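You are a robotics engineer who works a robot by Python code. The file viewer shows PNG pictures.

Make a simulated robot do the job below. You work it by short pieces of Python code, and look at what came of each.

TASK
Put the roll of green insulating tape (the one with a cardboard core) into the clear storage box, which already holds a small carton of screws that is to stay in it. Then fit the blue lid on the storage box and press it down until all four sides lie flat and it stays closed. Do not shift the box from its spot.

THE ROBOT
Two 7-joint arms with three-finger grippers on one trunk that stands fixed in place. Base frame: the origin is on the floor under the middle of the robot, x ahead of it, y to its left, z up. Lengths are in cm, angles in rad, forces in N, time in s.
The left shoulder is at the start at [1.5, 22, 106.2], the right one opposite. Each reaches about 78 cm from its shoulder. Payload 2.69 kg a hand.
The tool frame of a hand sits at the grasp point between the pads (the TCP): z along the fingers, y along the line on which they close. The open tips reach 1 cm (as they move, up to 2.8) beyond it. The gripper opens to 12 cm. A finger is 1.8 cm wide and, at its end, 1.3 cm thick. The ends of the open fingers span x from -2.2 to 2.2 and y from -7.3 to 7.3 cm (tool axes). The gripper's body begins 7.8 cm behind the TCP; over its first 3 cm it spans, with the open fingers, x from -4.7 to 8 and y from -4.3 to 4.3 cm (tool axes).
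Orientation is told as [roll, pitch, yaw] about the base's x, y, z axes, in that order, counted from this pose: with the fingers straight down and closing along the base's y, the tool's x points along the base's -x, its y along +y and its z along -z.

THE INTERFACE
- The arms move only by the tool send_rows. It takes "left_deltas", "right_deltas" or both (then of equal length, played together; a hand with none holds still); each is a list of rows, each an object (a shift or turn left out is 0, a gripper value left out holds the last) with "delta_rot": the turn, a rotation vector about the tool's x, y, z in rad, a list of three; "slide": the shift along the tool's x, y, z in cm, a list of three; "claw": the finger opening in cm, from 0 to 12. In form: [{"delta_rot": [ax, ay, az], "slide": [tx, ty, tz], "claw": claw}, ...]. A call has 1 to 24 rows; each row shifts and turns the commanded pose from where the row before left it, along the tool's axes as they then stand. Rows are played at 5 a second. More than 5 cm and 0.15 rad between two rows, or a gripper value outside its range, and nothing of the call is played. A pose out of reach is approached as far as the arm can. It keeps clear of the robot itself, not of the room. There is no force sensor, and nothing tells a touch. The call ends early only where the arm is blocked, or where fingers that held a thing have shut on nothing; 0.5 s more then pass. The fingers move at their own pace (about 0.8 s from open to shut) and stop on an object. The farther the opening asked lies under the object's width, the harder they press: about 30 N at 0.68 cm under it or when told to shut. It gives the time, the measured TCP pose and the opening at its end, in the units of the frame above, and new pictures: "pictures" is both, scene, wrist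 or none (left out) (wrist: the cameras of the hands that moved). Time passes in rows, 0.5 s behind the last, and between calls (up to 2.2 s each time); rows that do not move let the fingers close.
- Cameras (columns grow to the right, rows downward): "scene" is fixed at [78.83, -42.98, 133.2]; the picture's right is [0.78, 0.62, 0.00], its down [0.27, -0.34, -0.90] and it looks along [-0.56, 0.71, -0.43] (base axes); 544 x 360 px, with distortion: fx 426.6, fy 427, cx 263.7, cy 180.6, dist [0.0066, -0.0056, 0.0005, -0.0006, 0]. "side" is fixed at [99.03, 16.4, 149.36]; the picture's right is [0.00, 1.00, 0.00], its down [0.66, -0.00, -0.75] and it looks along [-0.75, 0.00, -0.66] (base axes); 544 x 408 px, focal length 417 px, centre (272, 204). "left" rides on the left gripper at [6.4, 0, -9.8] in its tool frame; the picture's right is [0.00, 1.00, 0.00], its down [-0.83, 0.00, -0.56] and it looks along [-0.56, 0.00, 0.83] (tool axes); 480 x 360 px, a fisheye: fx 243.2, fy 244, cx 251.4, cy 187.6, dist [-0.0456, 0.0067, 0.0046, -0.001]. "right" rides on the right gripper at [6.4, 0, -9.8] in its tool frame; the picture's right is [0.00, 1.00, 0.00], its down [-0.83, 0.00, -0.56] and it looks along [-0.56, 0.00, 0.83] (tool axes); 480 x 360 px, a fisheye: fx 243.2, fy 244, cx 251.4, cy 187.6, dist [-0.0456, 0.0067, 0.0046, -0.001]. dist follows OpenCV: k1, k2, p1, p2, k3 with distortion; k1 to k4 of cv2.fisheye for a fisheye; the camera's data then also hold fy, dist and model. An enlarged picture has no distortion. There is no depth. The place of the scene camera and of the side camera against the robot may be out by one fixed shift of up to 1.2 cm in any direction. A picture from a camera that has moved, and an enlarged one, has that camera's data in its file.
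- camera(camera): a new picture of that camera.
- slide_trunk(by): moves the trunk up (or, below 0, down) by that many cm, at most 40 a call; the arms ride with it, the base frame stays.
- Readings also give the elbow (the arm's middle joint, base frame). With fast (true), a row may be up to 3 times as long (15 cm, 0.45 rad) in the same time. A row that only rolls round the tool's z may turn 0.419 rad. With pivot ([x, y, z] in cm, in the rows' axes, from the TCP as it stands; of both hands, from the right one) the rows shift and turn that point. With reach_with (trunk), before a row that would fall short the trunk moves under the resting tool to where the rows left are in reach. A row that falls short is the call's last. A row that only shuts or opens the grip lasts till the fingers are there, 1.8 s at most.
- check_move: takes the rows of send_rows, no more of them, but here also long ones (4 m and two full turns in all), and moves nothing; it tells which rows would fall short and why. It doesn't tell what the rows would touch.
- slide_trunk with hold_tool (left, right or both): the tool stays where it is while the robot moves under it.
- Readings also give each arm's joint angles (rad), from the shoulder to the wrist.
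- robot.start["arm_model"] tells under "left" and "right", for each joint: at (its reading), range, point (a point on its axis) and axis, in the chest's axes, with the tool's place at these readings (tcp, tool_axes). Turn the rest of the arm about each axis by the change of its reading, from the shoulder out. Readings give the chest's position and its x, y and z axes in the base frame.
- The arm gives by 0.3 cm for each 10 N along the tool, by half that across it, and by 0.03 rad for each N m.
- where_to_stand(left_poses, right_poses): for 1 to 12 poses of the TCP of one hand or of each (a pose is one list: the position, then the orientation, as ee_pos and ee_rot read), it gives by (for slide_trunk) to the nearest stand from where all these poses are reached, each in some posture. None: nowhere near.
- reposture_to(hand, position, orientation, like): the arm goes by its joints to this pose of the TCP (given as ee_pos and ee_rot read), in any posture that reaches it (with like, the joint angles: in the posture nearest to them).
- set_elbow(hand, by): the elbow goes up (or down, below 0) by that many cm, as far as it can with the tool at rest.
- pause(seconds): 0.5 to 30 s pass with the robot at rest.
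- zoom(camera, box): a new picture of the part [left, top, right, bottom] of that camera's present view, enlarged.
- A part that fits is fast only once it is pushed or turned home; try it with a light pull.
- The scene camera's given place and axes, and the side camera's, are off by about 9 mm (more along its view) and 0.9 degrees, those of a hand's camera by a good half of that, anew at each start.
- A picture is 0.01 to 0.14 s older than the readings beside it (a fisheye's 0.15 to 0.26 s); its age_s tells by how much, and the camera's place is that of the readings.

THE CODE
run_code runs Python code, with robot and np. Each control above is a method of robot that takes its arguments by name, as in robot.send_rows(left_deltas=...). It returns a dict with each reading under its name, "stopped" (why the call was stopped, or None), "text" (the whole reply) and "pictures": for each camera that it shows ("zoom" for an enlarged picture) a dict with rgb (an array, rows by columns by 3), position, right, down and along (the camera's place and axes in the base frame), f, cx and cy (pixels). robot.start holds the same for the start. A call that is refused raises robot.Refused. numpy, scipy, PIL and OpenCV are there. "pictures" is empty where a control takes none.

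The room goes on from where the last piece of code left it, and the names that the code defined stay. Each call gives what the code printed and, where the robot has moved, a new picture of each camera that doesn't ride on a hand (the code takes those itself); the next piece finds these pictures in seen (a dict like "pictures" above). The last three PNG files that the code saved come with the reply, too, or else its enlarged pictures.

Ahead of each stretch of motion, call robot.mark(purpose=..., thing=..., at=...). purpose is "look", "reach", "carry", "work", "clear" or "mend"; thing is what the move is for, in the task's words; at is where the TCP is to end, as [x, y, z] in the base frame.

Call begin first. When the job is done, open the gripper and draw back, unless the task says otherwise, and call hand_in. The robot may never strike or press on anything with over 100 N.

Request:
begin()

```text
The code runs in /workdir/runs/start0.
t: 0.0
left_ee_pos: [32.83, 32.08, 113.75]
left_ee_rot: [0.001, 0.0, 0.0]
left_grip_width: 12.0
left_joint angles: [2.948, -0.379, -0.939, 1.538, 0.539, -1.646, -0.833]
left_elbow: [13.67, 13.34, 131.39]
right_ee_pos: [28.25, 0.27, 116.12]
right_ee_rot: [0.0, 0.001, 0.0]
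right_grip_width: 11.99
right_joint angles: [2.787, 0.143, 1.37, 1.351, -0.586, -1.768, 1.206]
right_elbow: [17.3, -23.25, 130.79]
trunk travel left (down, up): [-42.3, 1.5]
chest position: [-0.42, -0.08, 106.62]
chest axes: [[0.9795, 0.0, -0.2015], [0.0, 1.0, 0.0], [0.2015, 0.0, 0.9795]]
at 0 s; pictures: scene, side
```

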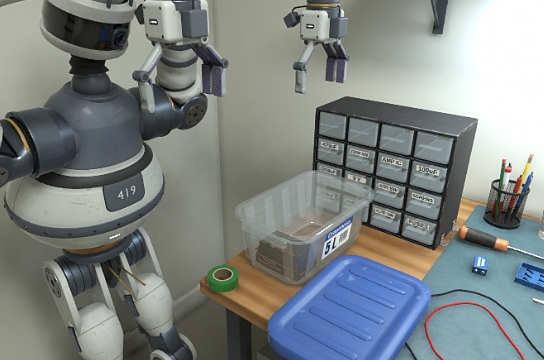

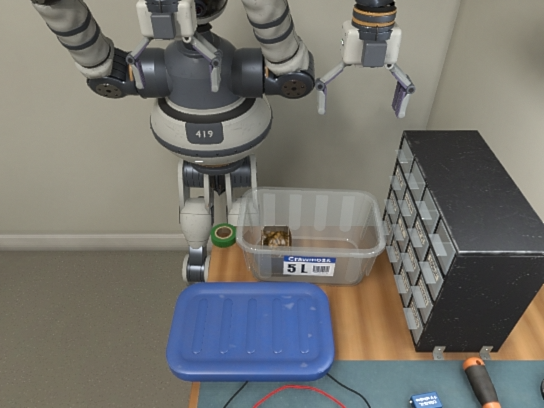

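```python
import json
s=robot.start
print({k:v for k,v in s.items() if k not in('pictures','text')})
for k,p in s['pictures'].items(): print(k,{a:b for a,b in p.items() if a!='rgb'})
from PIL import Image
z1=robot.zoom(camera='scene',box=[190,150,400,320])
z2=robot.zoom(camera='side',box=[190,170,400,310])
z3=robot.zoom(camera='side',box=[150,260,350,400])
for z in (z1,z2,z3):
    p=z['pictures']['zoom']; print(p['rgb'].shape,{a:b for a,b in p.items() if a!='rgb'})
```

```text
{'stopped': None, 't': 0.0, 'left_ee_pos': [32.83, 32.08, 113.75], 'left_ee_rot': [0.001, 0.0, 0.0], 'left_grip_width': 12.0, 'left_joint angles': [2.948, -0.379, -0.939, 1.538, 0.539, -1.646, -0.833], 'left_elbow': [13.67, 13.34, 131.39], 'right_ee_pos': [28.25, 0.27, 116.12], 'right_ee_rot': [0.0, 0.001, 0.0], 'right_grip_width': 11.99, 'right_joint angles': [2.787, 0.143, 1.37, 1.351, -0.586, -1.768, 1.206], 'right_elbow': [17.3, -23.25, 130.79], 'trunk travel left (down, up)': [-42.3, 1.5], 'chest position': [-0.42, -0.08, 106.62], 'chest axes': [[0.9795, 0.0, -0.2015], [0.0, 1.0, 0.0], [0.2015, 0.0, 0.9795]], 'arm_model': {'left': {'at': [2.94786, -0.37821, -0.93864, 1.53729, 0.53983, -1.6455, -0.83165], 'range': [[-1.15192, 2.96706], [-0.40143, 2.56563], [-2.56563, 2.56563], [0.03491, 2.51327], [-2.86234, 2.86234], [-2.00713, 2.00713], [-3.00197, 3.00197]], 'point': [[2.0, 15.42, 0.0], [2.0, 22.02, 0.0], [3.56, 18.8, 7.97], [9.01, 13.39, 27.06], [14.99, 18.61, 31.42], [26.74, 32.08, 35.24], [27.85, 32.09, 29.86]], 'axis': [[0.0, -1.0, 0.0], [-0.9813, 0.0, 0.1925], [-0.1789, 0.3693, -0.9119], [-0.7496, 0.5491, 0.3694], [-0.6429, -0.7369, -0.2091], [0.724, -0.6737, 0.1485], [-0.2016, -0.0008, 0.9795]], 'slides': [False, False, False, False, False, False, False], 'tcp': [31.18, 32.1, 13.66], 'tool_axes':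 [[-0.9795, 0.0001, -0.2016], [-0.0001, 1.0, 0.0008], [0.2016, 0.0008, -0.9795]]}, 'right': {'at': [2.78712, 0.14277, 1.37096, 1.35123, -0.58591, -1.76749, 1.20532], 'range': [[-1.15192, 2.96706], [-0.40143, 2.56563], [-2.56563, 2.56563], [0.03491, 2.51327], [-2.86234, 2.86234], [-2.00713, 2.00713], [-3.00197, 3.00197]], 'point': [[2.0, -15.42, 0.0], [2.0, -22.02, 0.0], [5.0, -23.26, 8.11], [12.67, -23.42, 27.21], [16.09, -16.53, 31.99], [21.64, 0.21, 36.79], [22.75, 0.21, 31.4]], 'axis': [[0.0, -1.0, 0.0], [0.9378, 0.0, -0.3471], [0.3436, -0.1422, 0.9283], [-0.9094, 0.1965, 0.3667], [0.3038, 0.9159, 0.2625], [0.9149, -0.3573, 0.188], [0.2015, 0.0005, -0.9795]], 'slides': [False, False, False, False, False, False, False], 'tcp': [26.08, 0.22, 15.2], 'tool_axes': [[-0.9795, 0.0, -0.2015], [-0.0001, 1.0, 0.0005], [0.2015, 0.0005, -0.9795]]}}}
scene {'position': array([ 78.83, -42.98, 133.2 ]), 'right': array([0.7823, 0.6229, 0.    ]), 'down': array([ 0.2677, -0.3362, -0.9029]), 'along': array([-0.5624,  0.7064, -0.4298]), 'f': 426.6, 'cx': 263.7, 'cy': 180.6, 'fy': 427.0, 'dist': array([ 0.0066, -0.0056,  0.0005, -0.0006,  0.    ]), 'model': 'radial', 'age_s': 0.038}
right {'position': array([ 21.68,   0.22, 126.13]), 'right': array([-3.8e-03,  1.0e+00, -4.0e-04]), 'down': array([0.8309, 0.0034, 0.5564]), 'along': array([ 0.5563,  0.0018, -0.8309]), 'f': 243.2, 'cx': 251.4, 'cy': 187.6, 'fy': 244.0, 'dist': array([-0.0456,  0.0067,  0.0046, -0.001 ]), 'model': 'fisheye', 'age_s': 0.188}
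left {'position': array([ 26.33,  32.12, 123.59]), 'right': array([0.0042, 1.    , 0.001 ]), 'down': array([ 0.8308, -0.004 ,  0.5566]), 'along': array([ 0.5566, -0.0015, -0.8308]), 'f': 243.2, 'cx': 251.4, 'cy': 187.6, 'fy': 244.0, 'dist': array([-0.0456,  0.0067,  0.0046, -0.001 ]), 'model': 'fisheye', 'age_s': 0.194}
side {'position': array([ 99.03,  16.4 , 149.36]), 'right': array([0.0022, 1.    , 0.    ]), 'down': array([ 0.6569, -0.0015, -0.754 ]), 'along': array([-0.754 ,  0.0017, -0.6569]), 'f': 417.4, 'cx': 272.0, 'cy': 204.0, 'age_s': 0.034}
(358, 544, 3) {'position': array([ 78.83, -42.98, 133.2 ]), 'right': array([0.7823, 0.6229, 0.    ]), 'down': array([ 0.2677, -0.3362, -0.9029]), 'along': array([-0.5624,  0.7064, -0.4298]), 'f': 900.8, 'cx': 205.7, 'cy': 64.5, 'age_s': 0.038}
(408, 544, 3) {'position': array([ 99.03,  16.4 , 149.36]), 'right': array([0.0022, 1.    , 0.    ]), 'down': array([ 0.6569, -0.0015, -0.754 ]), 'along': array([-0.754 ,  0.0017, -0.6569]), 'f': 1081.4, 'cx': 212.4, 'cy': 110.7, 'age_s': 0.034}
(408, 544, 3) {'position': array([ 99.03,  16.4 , 149.36]), 'right': array([0.0022, 1.    , 0.    ]), 'down': array([ 0.6569, -0.0015, -0.754 ]), 'along': array([-0.754 ,  0.0017, -0.6569]), 'f': 1135.4, 'cx': 331.8, 'cy': -138.7, 'age_s': 0.034}
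at 0 s; pictures: 002_zoom.png, 003_zoom.png, 004_zoom.png
```

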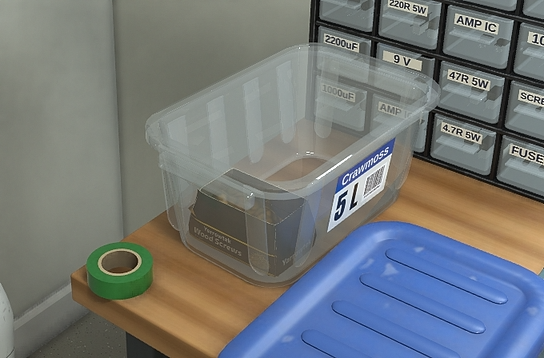

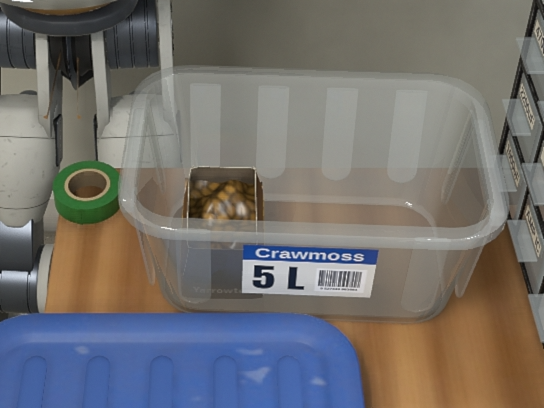

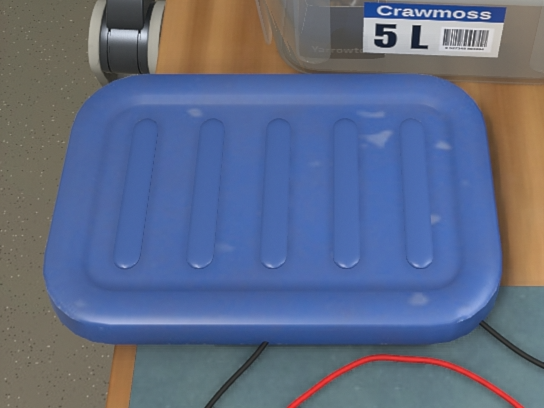

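```python
import cv2
def up(p,name,k=2):
    Image.fromarray(p['rgb']).resize((p['rgb'].shape[1]*k,p['rgb'].shape[0]*k),Image.LANCZOS).save(name)
up(s['pictures']['left'],'l.png');up(s['pictures']['right'],'r.png');up(s['pictures']['scene'],'sc.png')
```

```text
at 0 s; pictures: l.png, r.png, sc.png
```

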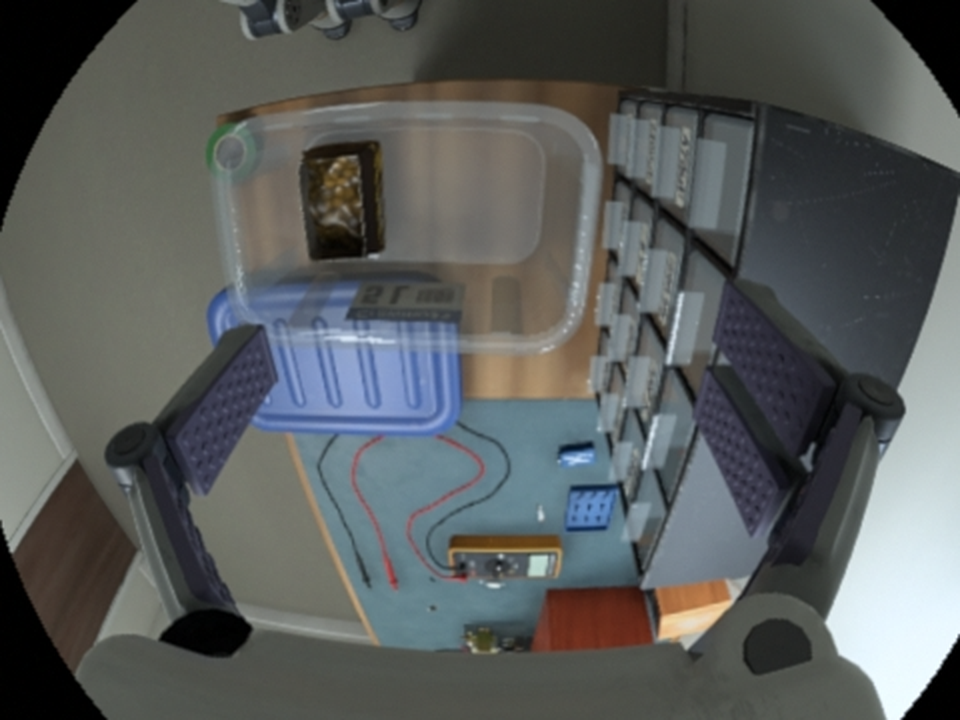

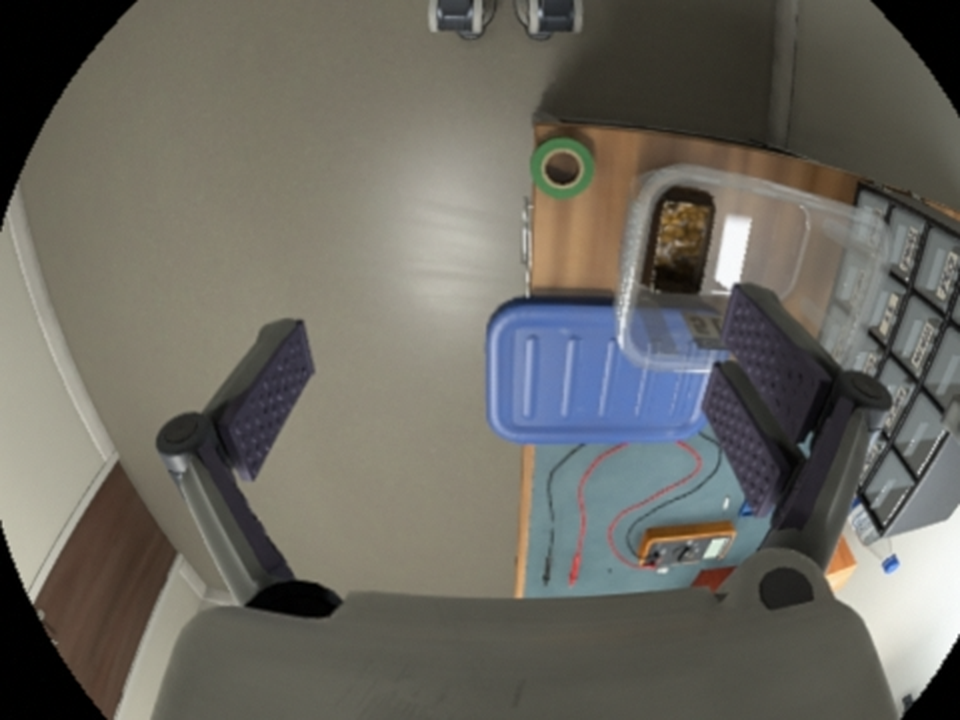

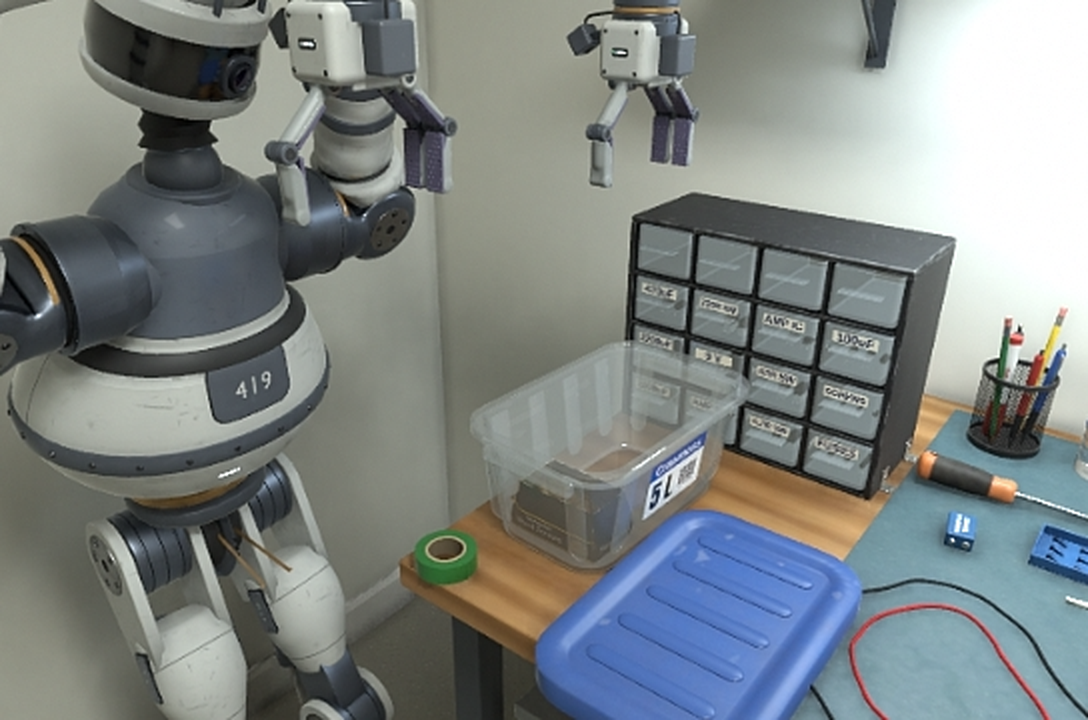

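```python
from scipy.spatial.transform import Rotation as Ro
from scipy.optimize import least_squares
np.set_printoptions(precision=3,suppress=True,linewidth=160)
def camR(p): return np.stack([p['right'],p['down'],p['along']],1)
def ray(p,uv):
    K=np.array([[p['f'],0,p['cx']],[0,p.get('fy',p['f']),p['cy']],[0,0,1.]])
    pt=np.array(uv,float).reshape(-1,1,2)
    m=p.get('model')
    if m=='fisheye': n=cv2.fisheye.undistortPoints(pt,K,np.array(p['dist'],float))
    elif m=='radial': n=cv2.undistortPoints(pt,K,np.array(p['dist'],float))
    else: n=cv2.undistortPoints(pt,K,None)
    n=n.reshape(-1,2); d=np.c_[n,np.ones(len(n))]@camR(p).T
    d/=np.linalg.norm(d,axis=1)[:,None]
    return d if np.ndim(uv)>1 else d[0]
def proj(p,X):
    X=np.array(X,float); one=X.ndim==1; X=X.reshape(-1,3)
    c=(X-p['position'])@camR(p)
    fx,fy=p['f'],p.get('fy',p['f']); m=p.get('model')
    x,y=c[:,0]/c[:,2],c[:,1]/c[:,2]
    if m=='fisheye':
        r=np.hypot(c[:,0],c[:,1]); th=np.arctan2(r,c[:,2]); k=p['dist']
        td=th*(1+k[0]*th**2+k[1]*th**4+k[2]*th**6+k[3]*th**8)
        x,y=c[:,0]/r*td,c[:,1]/r*td
    elif m=='radial':
        k1,k2,p1,p2,k3=p['dist']; r2=x*x+y*y; g=1+k1*r2+k2*r2**2+k3*r2**3
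        x,y=x*g+2*p1*x*y+p2*(r2+2*x*x), y*g+p1*(r2+2*y*y)+2*p2*x*y
    o=np.c_[fx*x+p['cx'],fy*y+p['cy']]
    return o[0] if one else o
def onz(p,uv,z):
    d=ray(p,uv); t=(z-p['position'][2])/d[...,2]
    return p['position']+d*np.asarray(t)[...,None]
def tri(*obs):
    A=np.zeros((3,3));b=np.zeros(3);L=[]
    for p,uv in obs:
        d=ray(p,uv);M=np.eye(3)-np.outer(d,d);A+=M;b+=M@p['position'];L.append((M,p['position']))
    X=np.linalg.solve(A,b)
    return X,[round(float(np.linalg.norm(M@(X-o))),2) for M,o in L]
def Z(cam,box,name=None,k=2):
    p=robot.zoom(camera=cam,box=box)['pictures']['zoom']
    if name: up(p,name,k)
    return p
P0=s['pictures']
Z1,Z2,Z3=[z['pictures']['zoom'] for z in (z1,z2,z3)]
print('tape top',tri((Z1,(120,262)),(Z2,(87,184)),(P0['right'],(281,83.5)),(P0['left'],(115,76))))
print(tri((Z1,(120,262)),(Z2,(87,184))))
print(tri((P0['right'],(281,83.5)),(P0['left'],(115,76))))
ZR=Z('right',[230,50,400,230],'zr.png'); ZL=Z('left',[95,35,315,225],'zl.png'); ZS=Z('scene',[255,240,445,360],'zs.png')
for p in (ZR,ZL,ZS): print(p['rgb'].shape,{a:b for a,b in p.items() if a!='rgb'})
```

```text
tape top (array([29.281,  5.545, 79.864]), [0.45, 0.38, 0.4, 0.26])
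(array([30.108,  5.276, 80.453]), [0.11, 0.11])
(array([28.994,  5.738, 80.545]), [0.1, 0.1])
(480, 480, 3) {'position': array([ 21.68,   0.22, 126.13]), 'right': array([-0.004,  1.   , -0.   ]), 'down': array([0.831, 0.003, 0.556]), 'along': array([ 0.556,  0.002, -0.831]), 'f': 486.0, 'cx': 58.6, 'cy': 379.4, 'age_s': 0.188}
(480, 480, 3) {'position': array([ 26.33,  32.12, 123.59]), 'right': array([0.004, 1.   , 0.001]), 'down': array([ 0.831, -0.004,  0.557]), 'along': array([ 0.557, -0.002, -0.831]), 'f': 376.9, 'cx': 359.4, 'cy': 379.8, 'age_s': 0.194}
(358, 544, 3) {'position': array([ 78.83, -42.98, 133.2 ]), 'right': array([0.782, 0.623, 0.   ]), 'down': array([ 0.268, -0.336, -0.903]), 'along': array([-0.562,  0.706, -0.43 ]), 'f': 1222.3, 'cx': 24.7, 'cy': -162.2, 'age_s': 0.038}
at 0 s; pictures: zr.png, zl.png, zs.png
```

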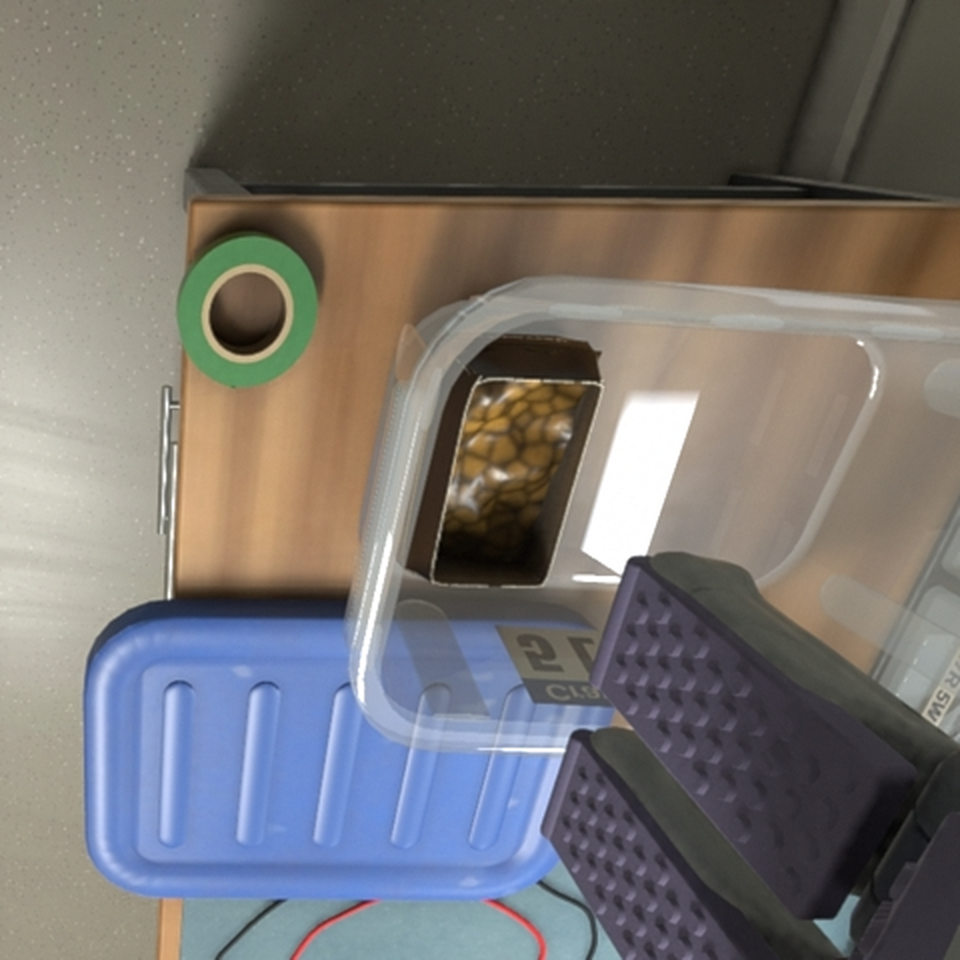

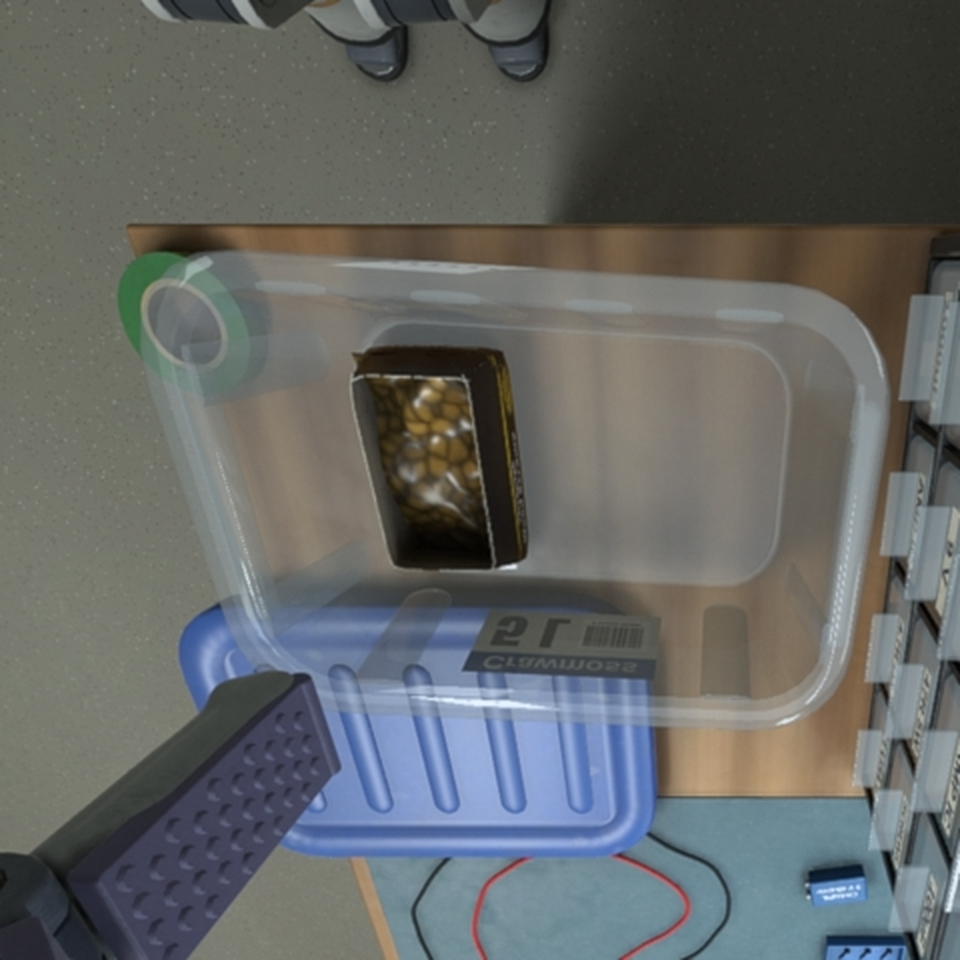

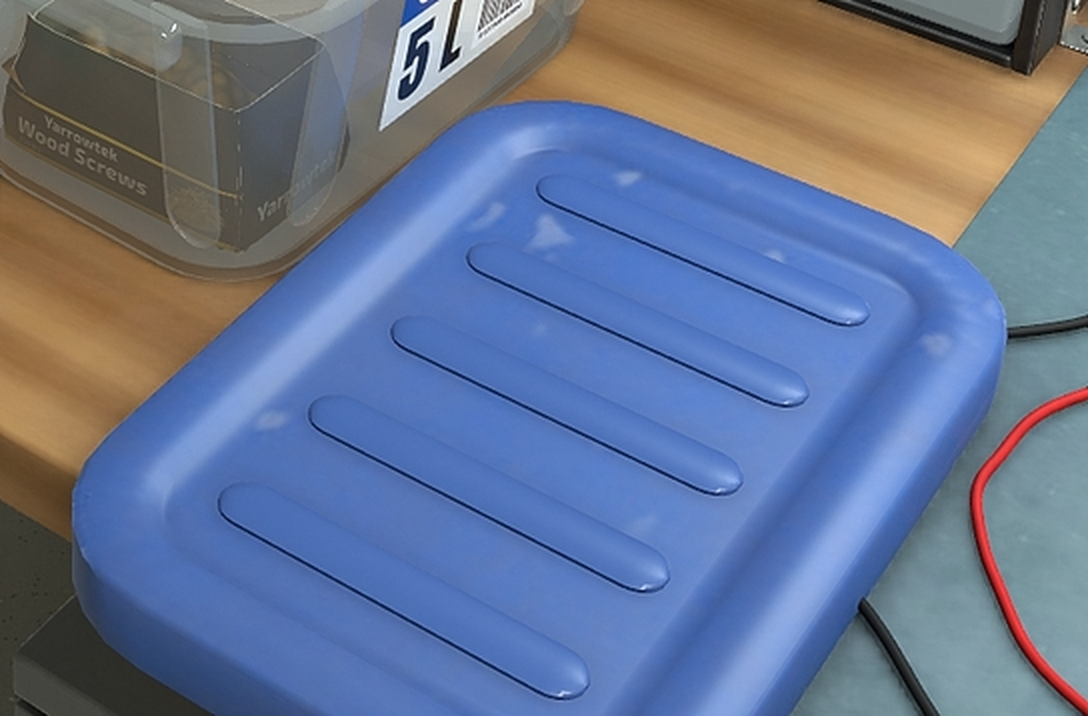

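```python
A1=Z('scene',[225,160,385,266],'a1.png'); A2=Z('side',[230,178,392,300],'a2.png'); A3=Z('scene',[190,245,320,331],'a3.png')
for p in (A1,A2,A3): print(p['rgb'].shape,p['f'],p['cx'],p['cy'])
```

```text
(358, 544, 3) 1443.6 132.1 69.7
(408, 544, 3) 1396.0 141.6 87.0
(358, 544, 3) 1782.6 308.1 -268.8
at 0 s; pictures: a1.png, a2.png, a3.png
```

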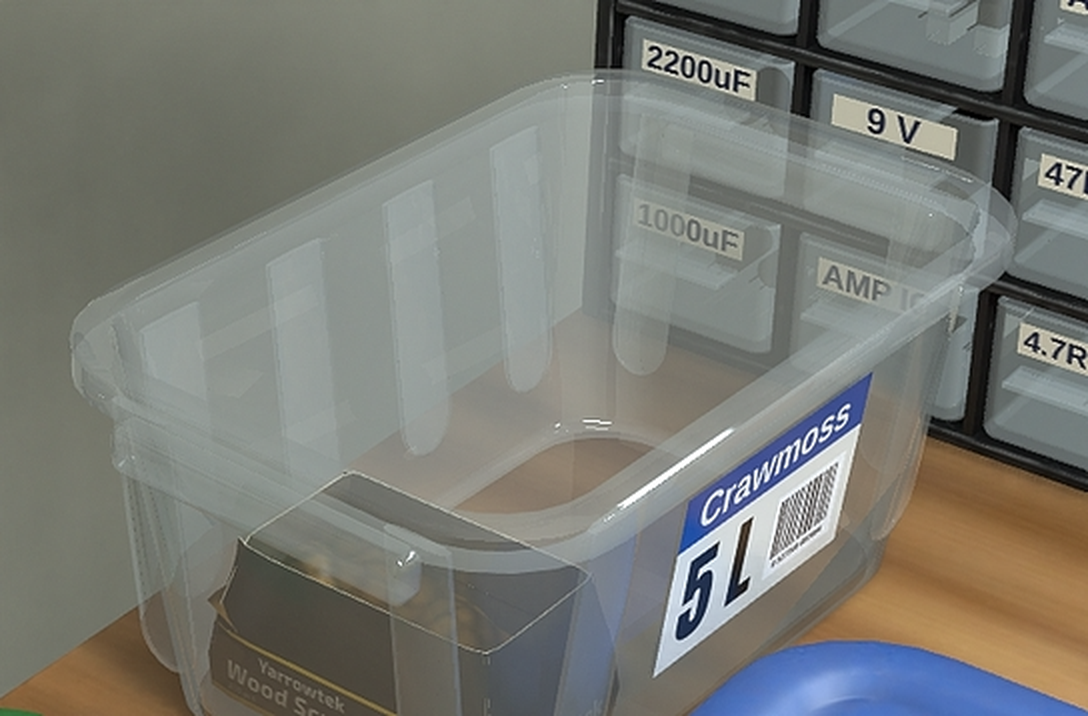

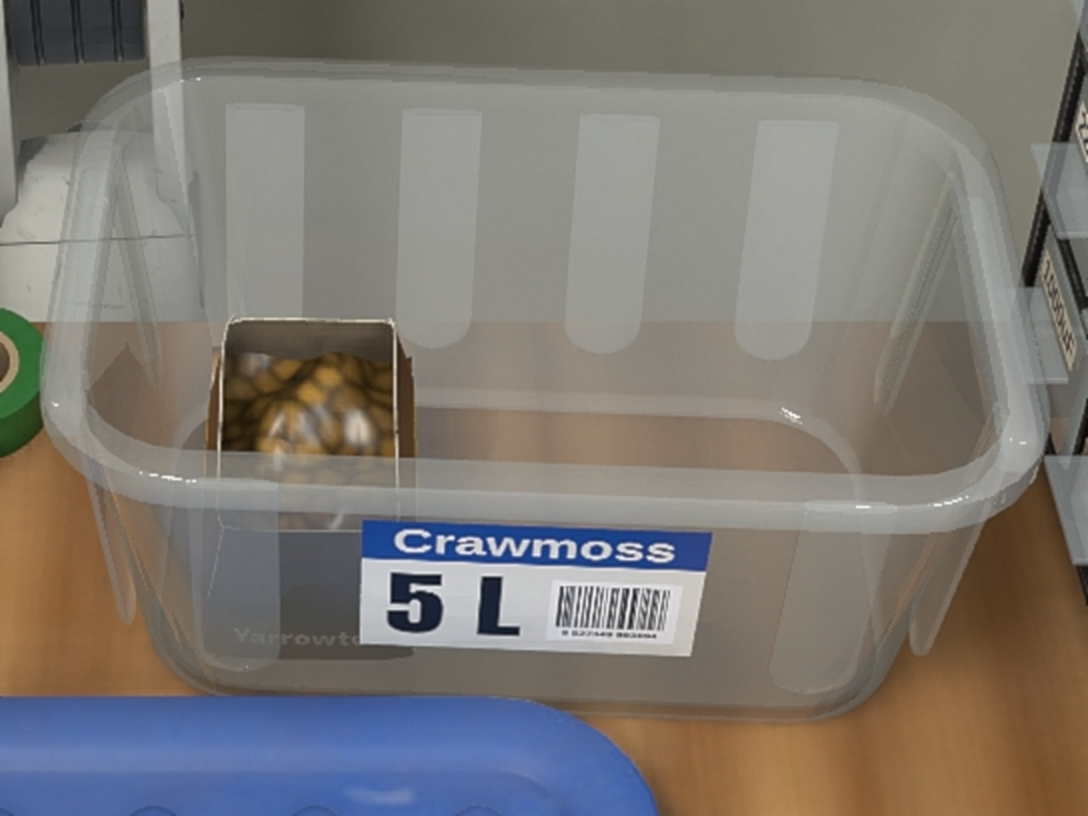

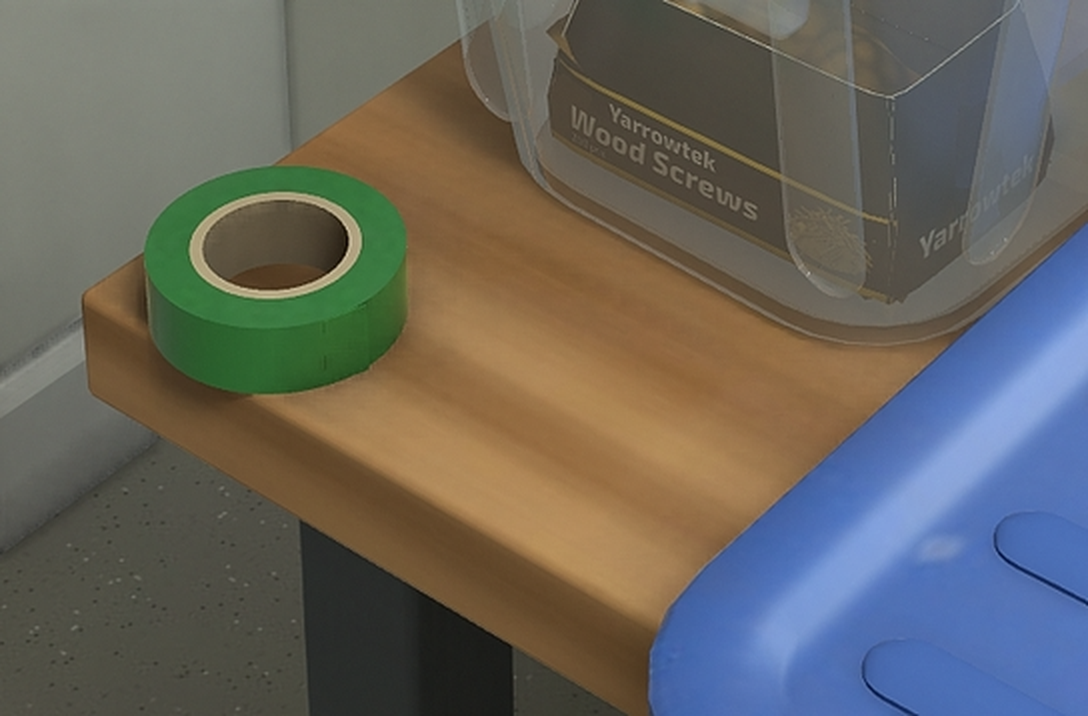

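```python
B1=Z('side',[160,270,340,405],'b1.png'); B2=Z('side',[195,205,275,265],'b2.png'); B3=Z('right',[238,140,360,230],'b3.png')
```

```text
at 0 s; pictures: b1.png, b2.png, b3.png
```

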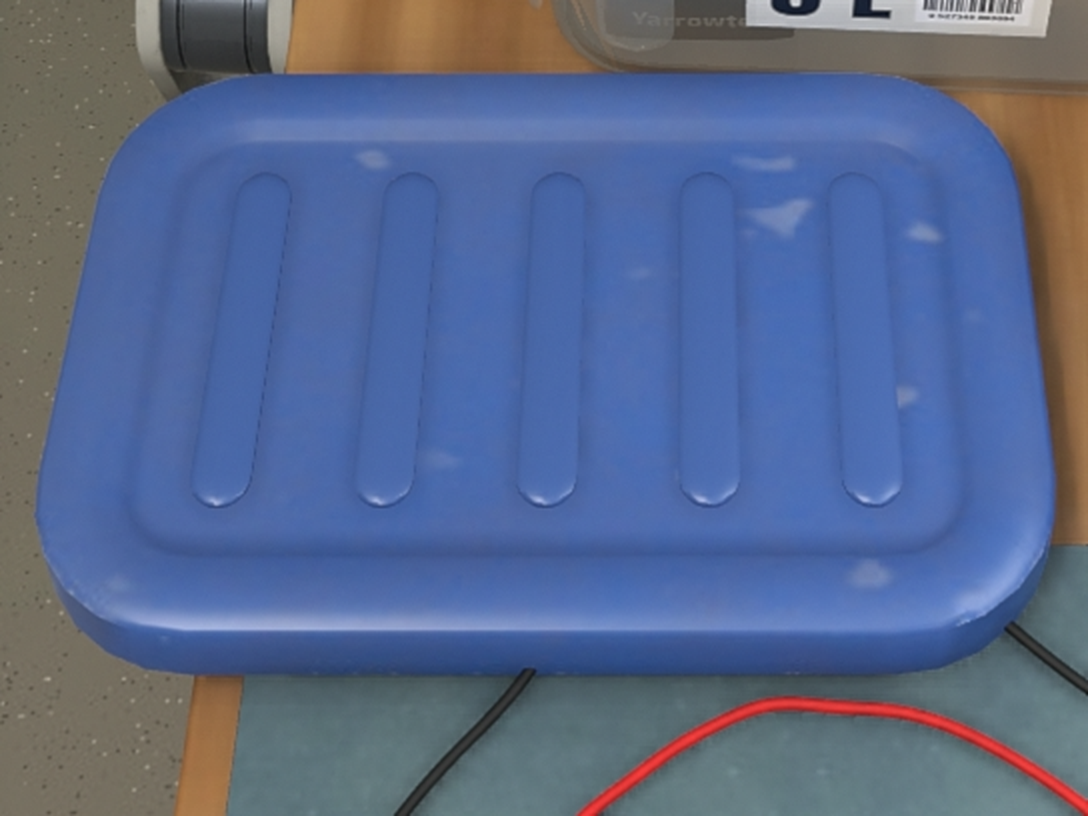

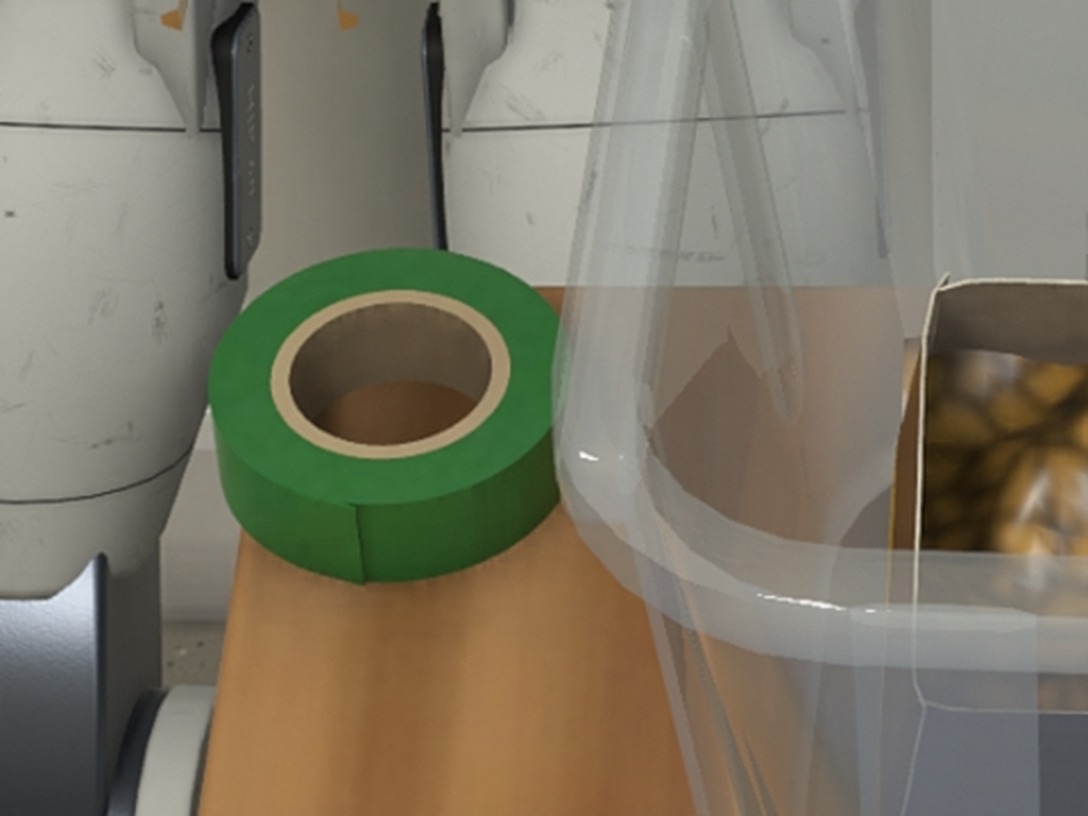

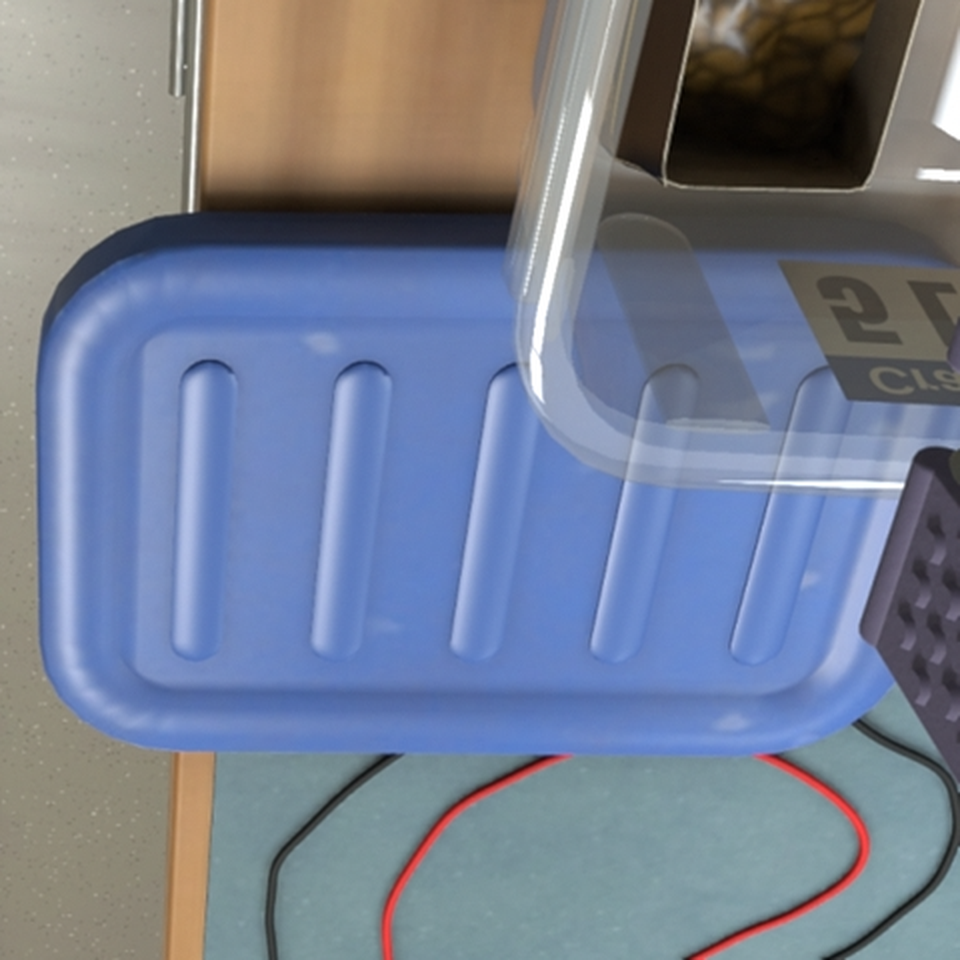

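```python
G1=Z('scene',[120,30,255,119]); G2=Z('scene',[265,20,385,99]); G3=Z('side',[110,15,230,105]); G4=Z('side',[305,40,425,130])
def grid(ps,name,k=2,cols=1):
    ims=[Image.fromarray(p['rgb']).resize((p['rgb'].shape[1]*k,p['rgb'].shape[0]*k),Image.LANCZOS) for p in ps]
    W=max(i.width for i in ims);H=max(i.height for i in ims)
    o=Image.new('RGB',(W*cols,H*((len(ims)+cols-1)//cols)))
    for n,i in enumerate(ims): o.paste(i,((n%cols)*W,(n//cols)*H))
    o.save(name)
up(G1,'g1.png');up(G2,'g2.png');up(G3,'g3.png');up(G4,'g4.png')
```

```text
at 0 s; pictures: g2.png, g3.png, g4.png
```

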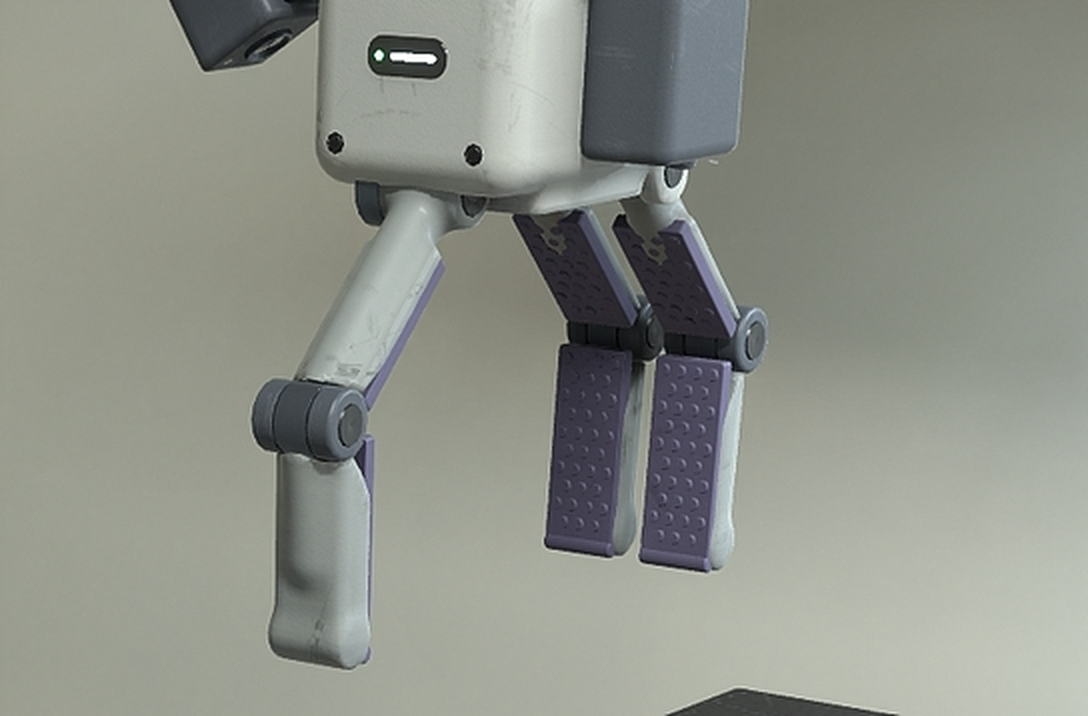

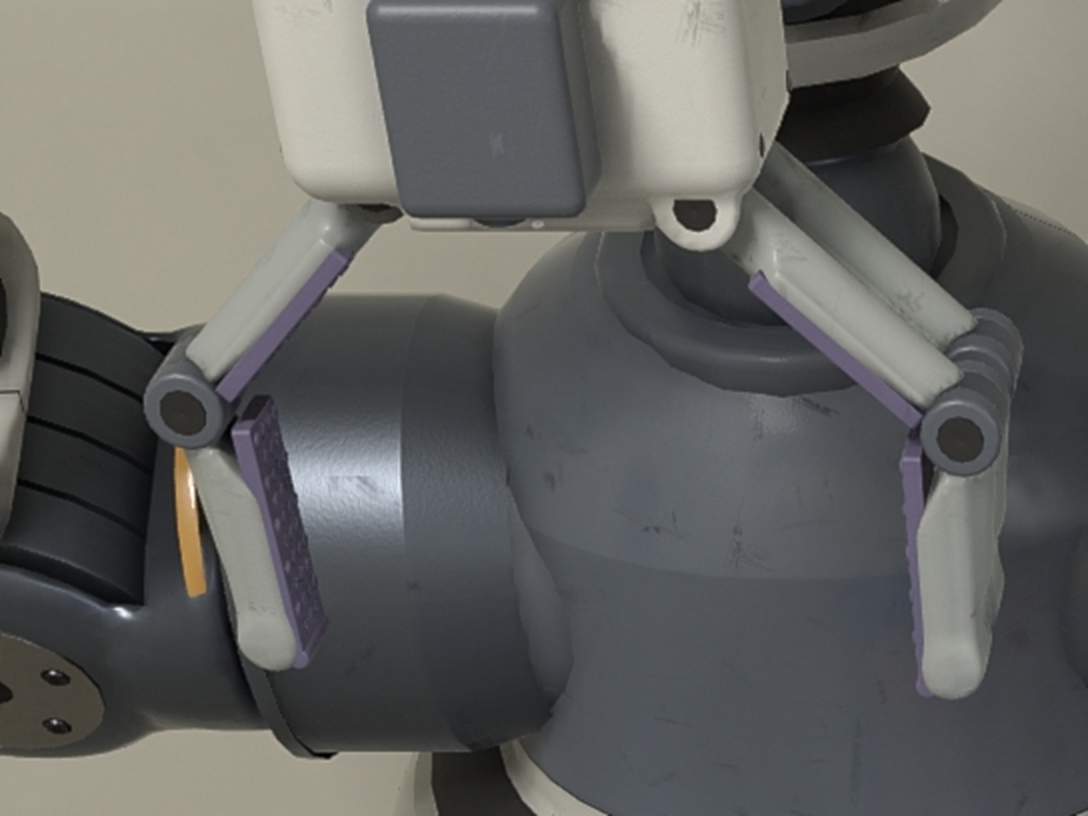

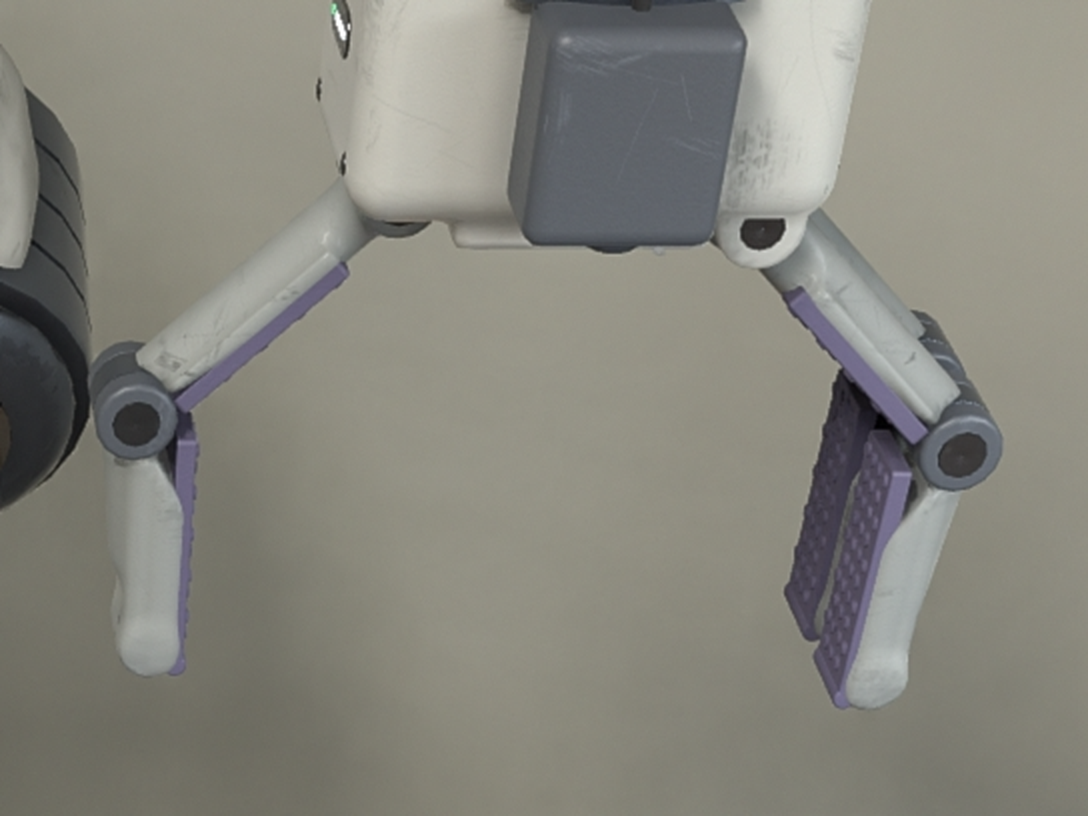

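View /workdir/runs/start0/g1.png

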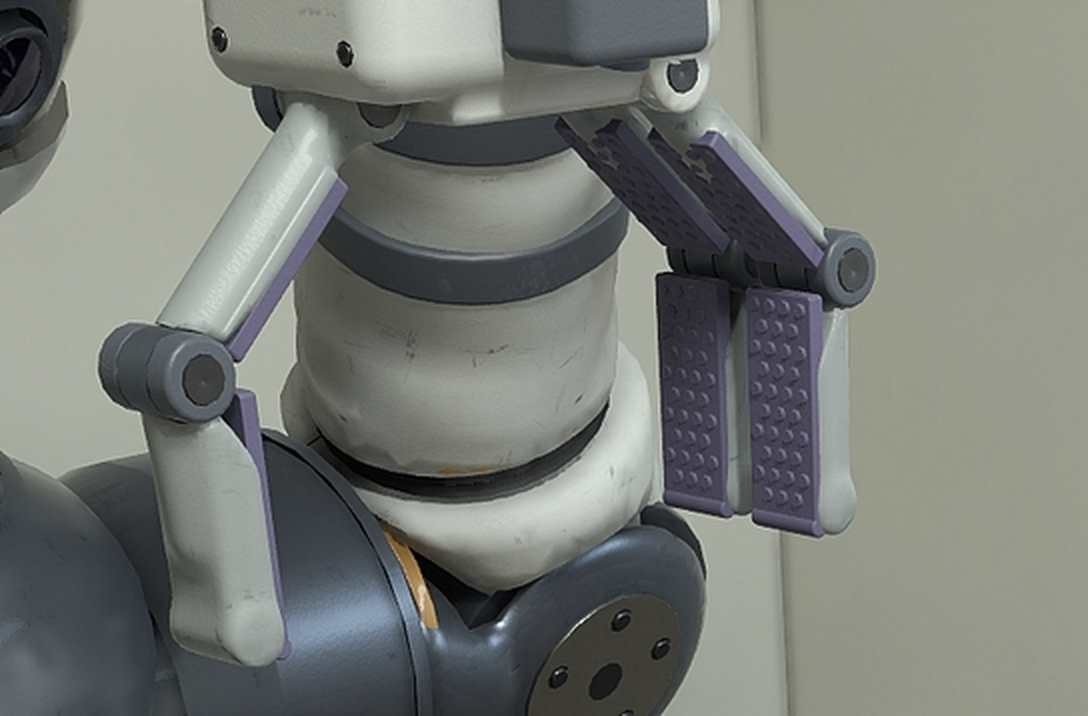

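```python
R0=np.diag([-1.,1,-1])
def Rt(rpy): return Ro.from_euler('xyz',rpy).as_matrix()@R0
def rpy_of(R): return Ro.from_matrix(R@R0.T).as_euler('xyz')
def pose(r,h): return np.array(r[h+'_ee_pos'],float),Rt(r[h+'_ee_rot'])
for p in (Z1,ZS,A1,A3,G1,G2,P0['scene']): p['cam']='scene'
for p in (Z2,Z3,A2,B1,B2,G3,G4,P0['side']): p['cam']='side'
for p in (ZR,B3,P0['right']): p['cam']='right'
for p in (ZL,P0['left']): p['cam']='left'
def Z(cam,box,name=None,k=2):
    p=robot.zoom(camera=cam,box=[int(round(b)) for b in box])['pictures']['zoom']; p['cam']=cam
    if name: up(p,name,k)
    return p
# observations in 2x pixel coordinates
OBS={
'tape':[(ZR,(247.5,312.5)),(ZL,(184,324)),(A3,(276,244.5)),(B2,(390.5,373))],
'tcorner':[(ZR,(189,199)),(ZL,(128,225)),(A3,(83,295))],
'labTL':[(A2,(362,520)),(ZL,(463,670)),(B3,(847,401))],
'labTR':[(A2,(712,533)),(A1,(873,372)),(ZL,(655,680))],
'labBR':[(A2,(691,657)),(A1,(834,539)),(ZL,(661,618))],
'labBL':[(A2,(360,643)),(A1,(653,677)),(ZL,(489,611)),(B3,(778,261))],
'cBL':[(A2,(229,319)),(A1,(245,541)),(ZR,(478,379)),(ZL,(354,377))],
'cBR':[(A2,(394,321)),(A1,(347,472)),(ZR,(600,383)),(ZL,(468,376))],
'cFR':[(A1,(588,570)),(B3,(865,189)),(ZL,(494,568))],
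'cFL':[(A1,(487,652)),(B3,(666,185)),(ZL,(395,566)),(B2,(921,703))],
'sp1':[(ZS,(271,420)),(B3,(321,343)),(B1,(373,159))],
'sp2':[(ZS,(936,344)),(B3,(732,721)),(B1,(869,573))],
'sp3':[(ZS,(775,256)),(B3,(811,580)),(B1,(906,396)),(ZL,(594,771))],
'sp4':[(ZS,(629,178)),(B1,(924,233))],
'sp5':[(ZS,(550,233)),(B1,(783,216))],
'sp6':[(ZS,(640,525)),(B1,(438,460)),(B3,(381,626))],
}
pl0=pose(s,'left');pr0=pose(s,'right')
TOBS=[('K1',pl0,G2,(350,426)),('K2',pl0,G2,(755,340)),('K1',pl0,G4,(134,423)),('K2',pl0,G4,(961,455)),
('K1',pr0,G1,(203,380)),('K2',pr0,G1,(852,270)),('K1',pr0,G3,(183,413)),('K2',pr0,G3,(959,440)),
('T1',pl0,G4,(178,667)),('T2',pl0,G4,(842,701)),('T1',pr0,G3,(302,660)),('T2',pr0,G3,(923,689)),
('T2',pl0,G2,(708,566)),('T3',pl0,G2,(548,542)),('T2',pr0,G1,(817,528)),('T3',pr0,G1,(668,497)),('T1',pr0,G1,(284,651)),('T3',pl0,G4,(791,594))]
CAMS=['scene','side','left','right']
COR={c:np.zeros(6) for c in CAMS}
def cor(p,C=None):
    C=COR if C is None else C
    v=C[p['cam']];R=camR(p);q=dict(p);q['position']=p['position']+R@v[:3]
    R2=R@Ro.from_rotvec(v[3:]).as_matrix();q['right'],q['down'],q['along']=R2.T
    return q
g0=np.array([1.0,6.9,-4,0.8,6.1,0.85]); gs=np.array([.2,.5,1,.08,.08,.08])
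def gfeat(g): return {'K1':[-g[0],-g[1],g[2]],'K2':[-g[0]-1.3,g[1],g[2]],'T1':[-g[3],-g[4],g[5]],'T2':[-g[3]-1.3,g[4],g[5]],'T3':[g[3]+1.3,g[4],g[5]],'T1b':[g[3],-g[4],g[5]],'K1b':[g[0],-g[1],g[2]],'K2b':[g[0]+1.3,g[1],g[2]]}
PTS={}
EXTRA=[]
def BA(verbose=True):
    global GF
    names=list(OBS)
    X0=[tri(*[(cor(p),np.array(uv)/2) for p,uv in OBS[n]])[0] for n in names]
    x0=np.r_[np.concatenate([COR[c] for c in CAMS]),g0,np.ravel(X0)]
    def un(x): return {c:x[6*i:6*i+6] for i,c in enumerate(CAMS)},x[24:30],x[30:].reshape(-1,3)
    def ang(q,X,uv):
        d=X-q['position'];L=np.linalg.norm(d); return np.cross(d/L,ray(q,np.array(uv)/2))*L
    def res(x,lab=False):
        C,g,X=un(x);r=[];L=[]
        for c in CAMS:
            st,sr=(.8,.012) if c in('scene','side') else (.3,.006)
            r+=[C[c][:3]/st,C[c][3:]/sr]
        r.append((g-g0)/gs)
        for n,Xi in zip(names,X):
            for p,uv in OBS[n]:
                e=ang(cor(p,C),Xi,uv);r.append(e/.06);L.append((n,p['cam'],np.linalg.norm(e)))
        F=gfeat(g)
        for n,(t,R),p,uv in TOBS:
            e=ang(cor(p,C),t+R@F[n],uv);r.append(e/.06);L.append((n,p['cam'],np.linalg.norm(e)))
        for f in EXTRA: r.append(np.atleast_1d(f(C,dict(zip(names,X)))))
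        return L if lab else np.concatenate(r)
    o=least_squares(res,x0,loss='soft_l1',f_scale=2)
    C,g,X=un(o.x);COR.update(C);PTS.update(dict(zip(names,X)));GF=gfeat(g)
    if verbose:
        for c in CAMS: print(c,C[c][:3],np.degrees(C[c][3:]))
        print(g)
        for n in names: print(n,PTS[n])
        L=res(o.x,True);print('rms',np.sqrt(np.mean([l[2]**2 for l in L])),[(a,b,round(c,2)) for a,b,c in L if c>.1])
BA()
```

```text
scene [0.187 0.823 0.838] [ 0.478 -0.326 -0.403]
side [0.618 0.249 1.488] [ 0.056 -0.133 -0.326]
left [0.047 0.107 0.247] [ 0.2    0.642 -0.313]
right [-0.175 -0.12  -0.418] [-0.811  0.194 -0.206]
[ 0.96   7.289 -4.122  0.843  6.13   0.838]
tape [29.484  5.817 79.781]
tcorner [25.346  3.308 77.674]
labTL [44.351 19.29  88.373]
labTR [44.843 29.204 88.432]
labBR [44.11  29.248 82.07 ]
labBL [43.634 19.308 82.098]
cBL [31.324 15.273 83.747]
cBR [31.306 20.598 83.654]
cFR [40.524 20.41  83.895]
cFL [40.498 15.132 83.809]
sp1 [47.559  7.062 79.915]
sp2 [62.201 22.547 80.528]
sp3 [56.305 23.997 80.132]
sp4 [50.468 24.945 80.055]
sp5 [49.815 20.46  80.035]
sp6 [58.414 10.003 80.063]
rms 0.04849635238745371 [('cBR', 'right', np.float64(0.14))]
at 0 s; pictures: none, as the robot has not moved
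```

```python
from PIL import ImageDraw
def rect(p,z,xr,yr,k=25,gridl=True):
    q=cor(p)
    xs=np.arange(xr[0],xr[1],1/k)+.5/k;ys=np.arange(yr[0],yr[1],1/k)+.5/k
    X,Y=np.meshgrid(xs,ys,indexing='ij')
    uv=proj(q,np.c_[X.ravel(),Y.ravel(),np.full(X.size,z)]).reshape(*X.shape,2).astype(np.float32)-.5
    im=Image.fromarray(cv2.remap(p['rgb'],uv[...,0],uv[...,1],cv2.INTER_CUBIC))
    d=ImageDraw.Draw(im)
    if gridl:
        for x in range(int(np.ceil(xr[0])),int(xr[1])+1):
            for y in range(int(np.ceil(yr[0])),int(yr[1])+1):
                u,v=(y-yr[0])*k,(x-xr[0])*k
                r=1.5 if x%5==0 and y%5==0 else .5
                d.ellipse([u-r,v-r,u+r,v+r],fill=(255,0,0))
                if x%5==0 and y%5==0: d.text((u+3,v),f'{x},{y}',fill=(255,255,0))
    return im
def tile(ims,name,cols=2):
    W=max(i.width for i in ims);H=max(i.height for i in ims)
    o=Image.new('RGB',(W*cols,H*((len(ims)+cols-1)//cols)))
    for n,i in enumerate(ims): o.paste(i,((n%cols)*W,(n//cols)*H))
    o.save(name)
tile([rect(p,91,(24,49),(7,42),20) for p in (A1,A2,ZL,ZR)],'rim.png')
tile([rect(p,79.9,(42,67),(-4,31),20) for p in (ZS,B1,ZL,B3)],'lid.png')
```

```text
at 0 s; pictures: rim.png, lid.png
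```

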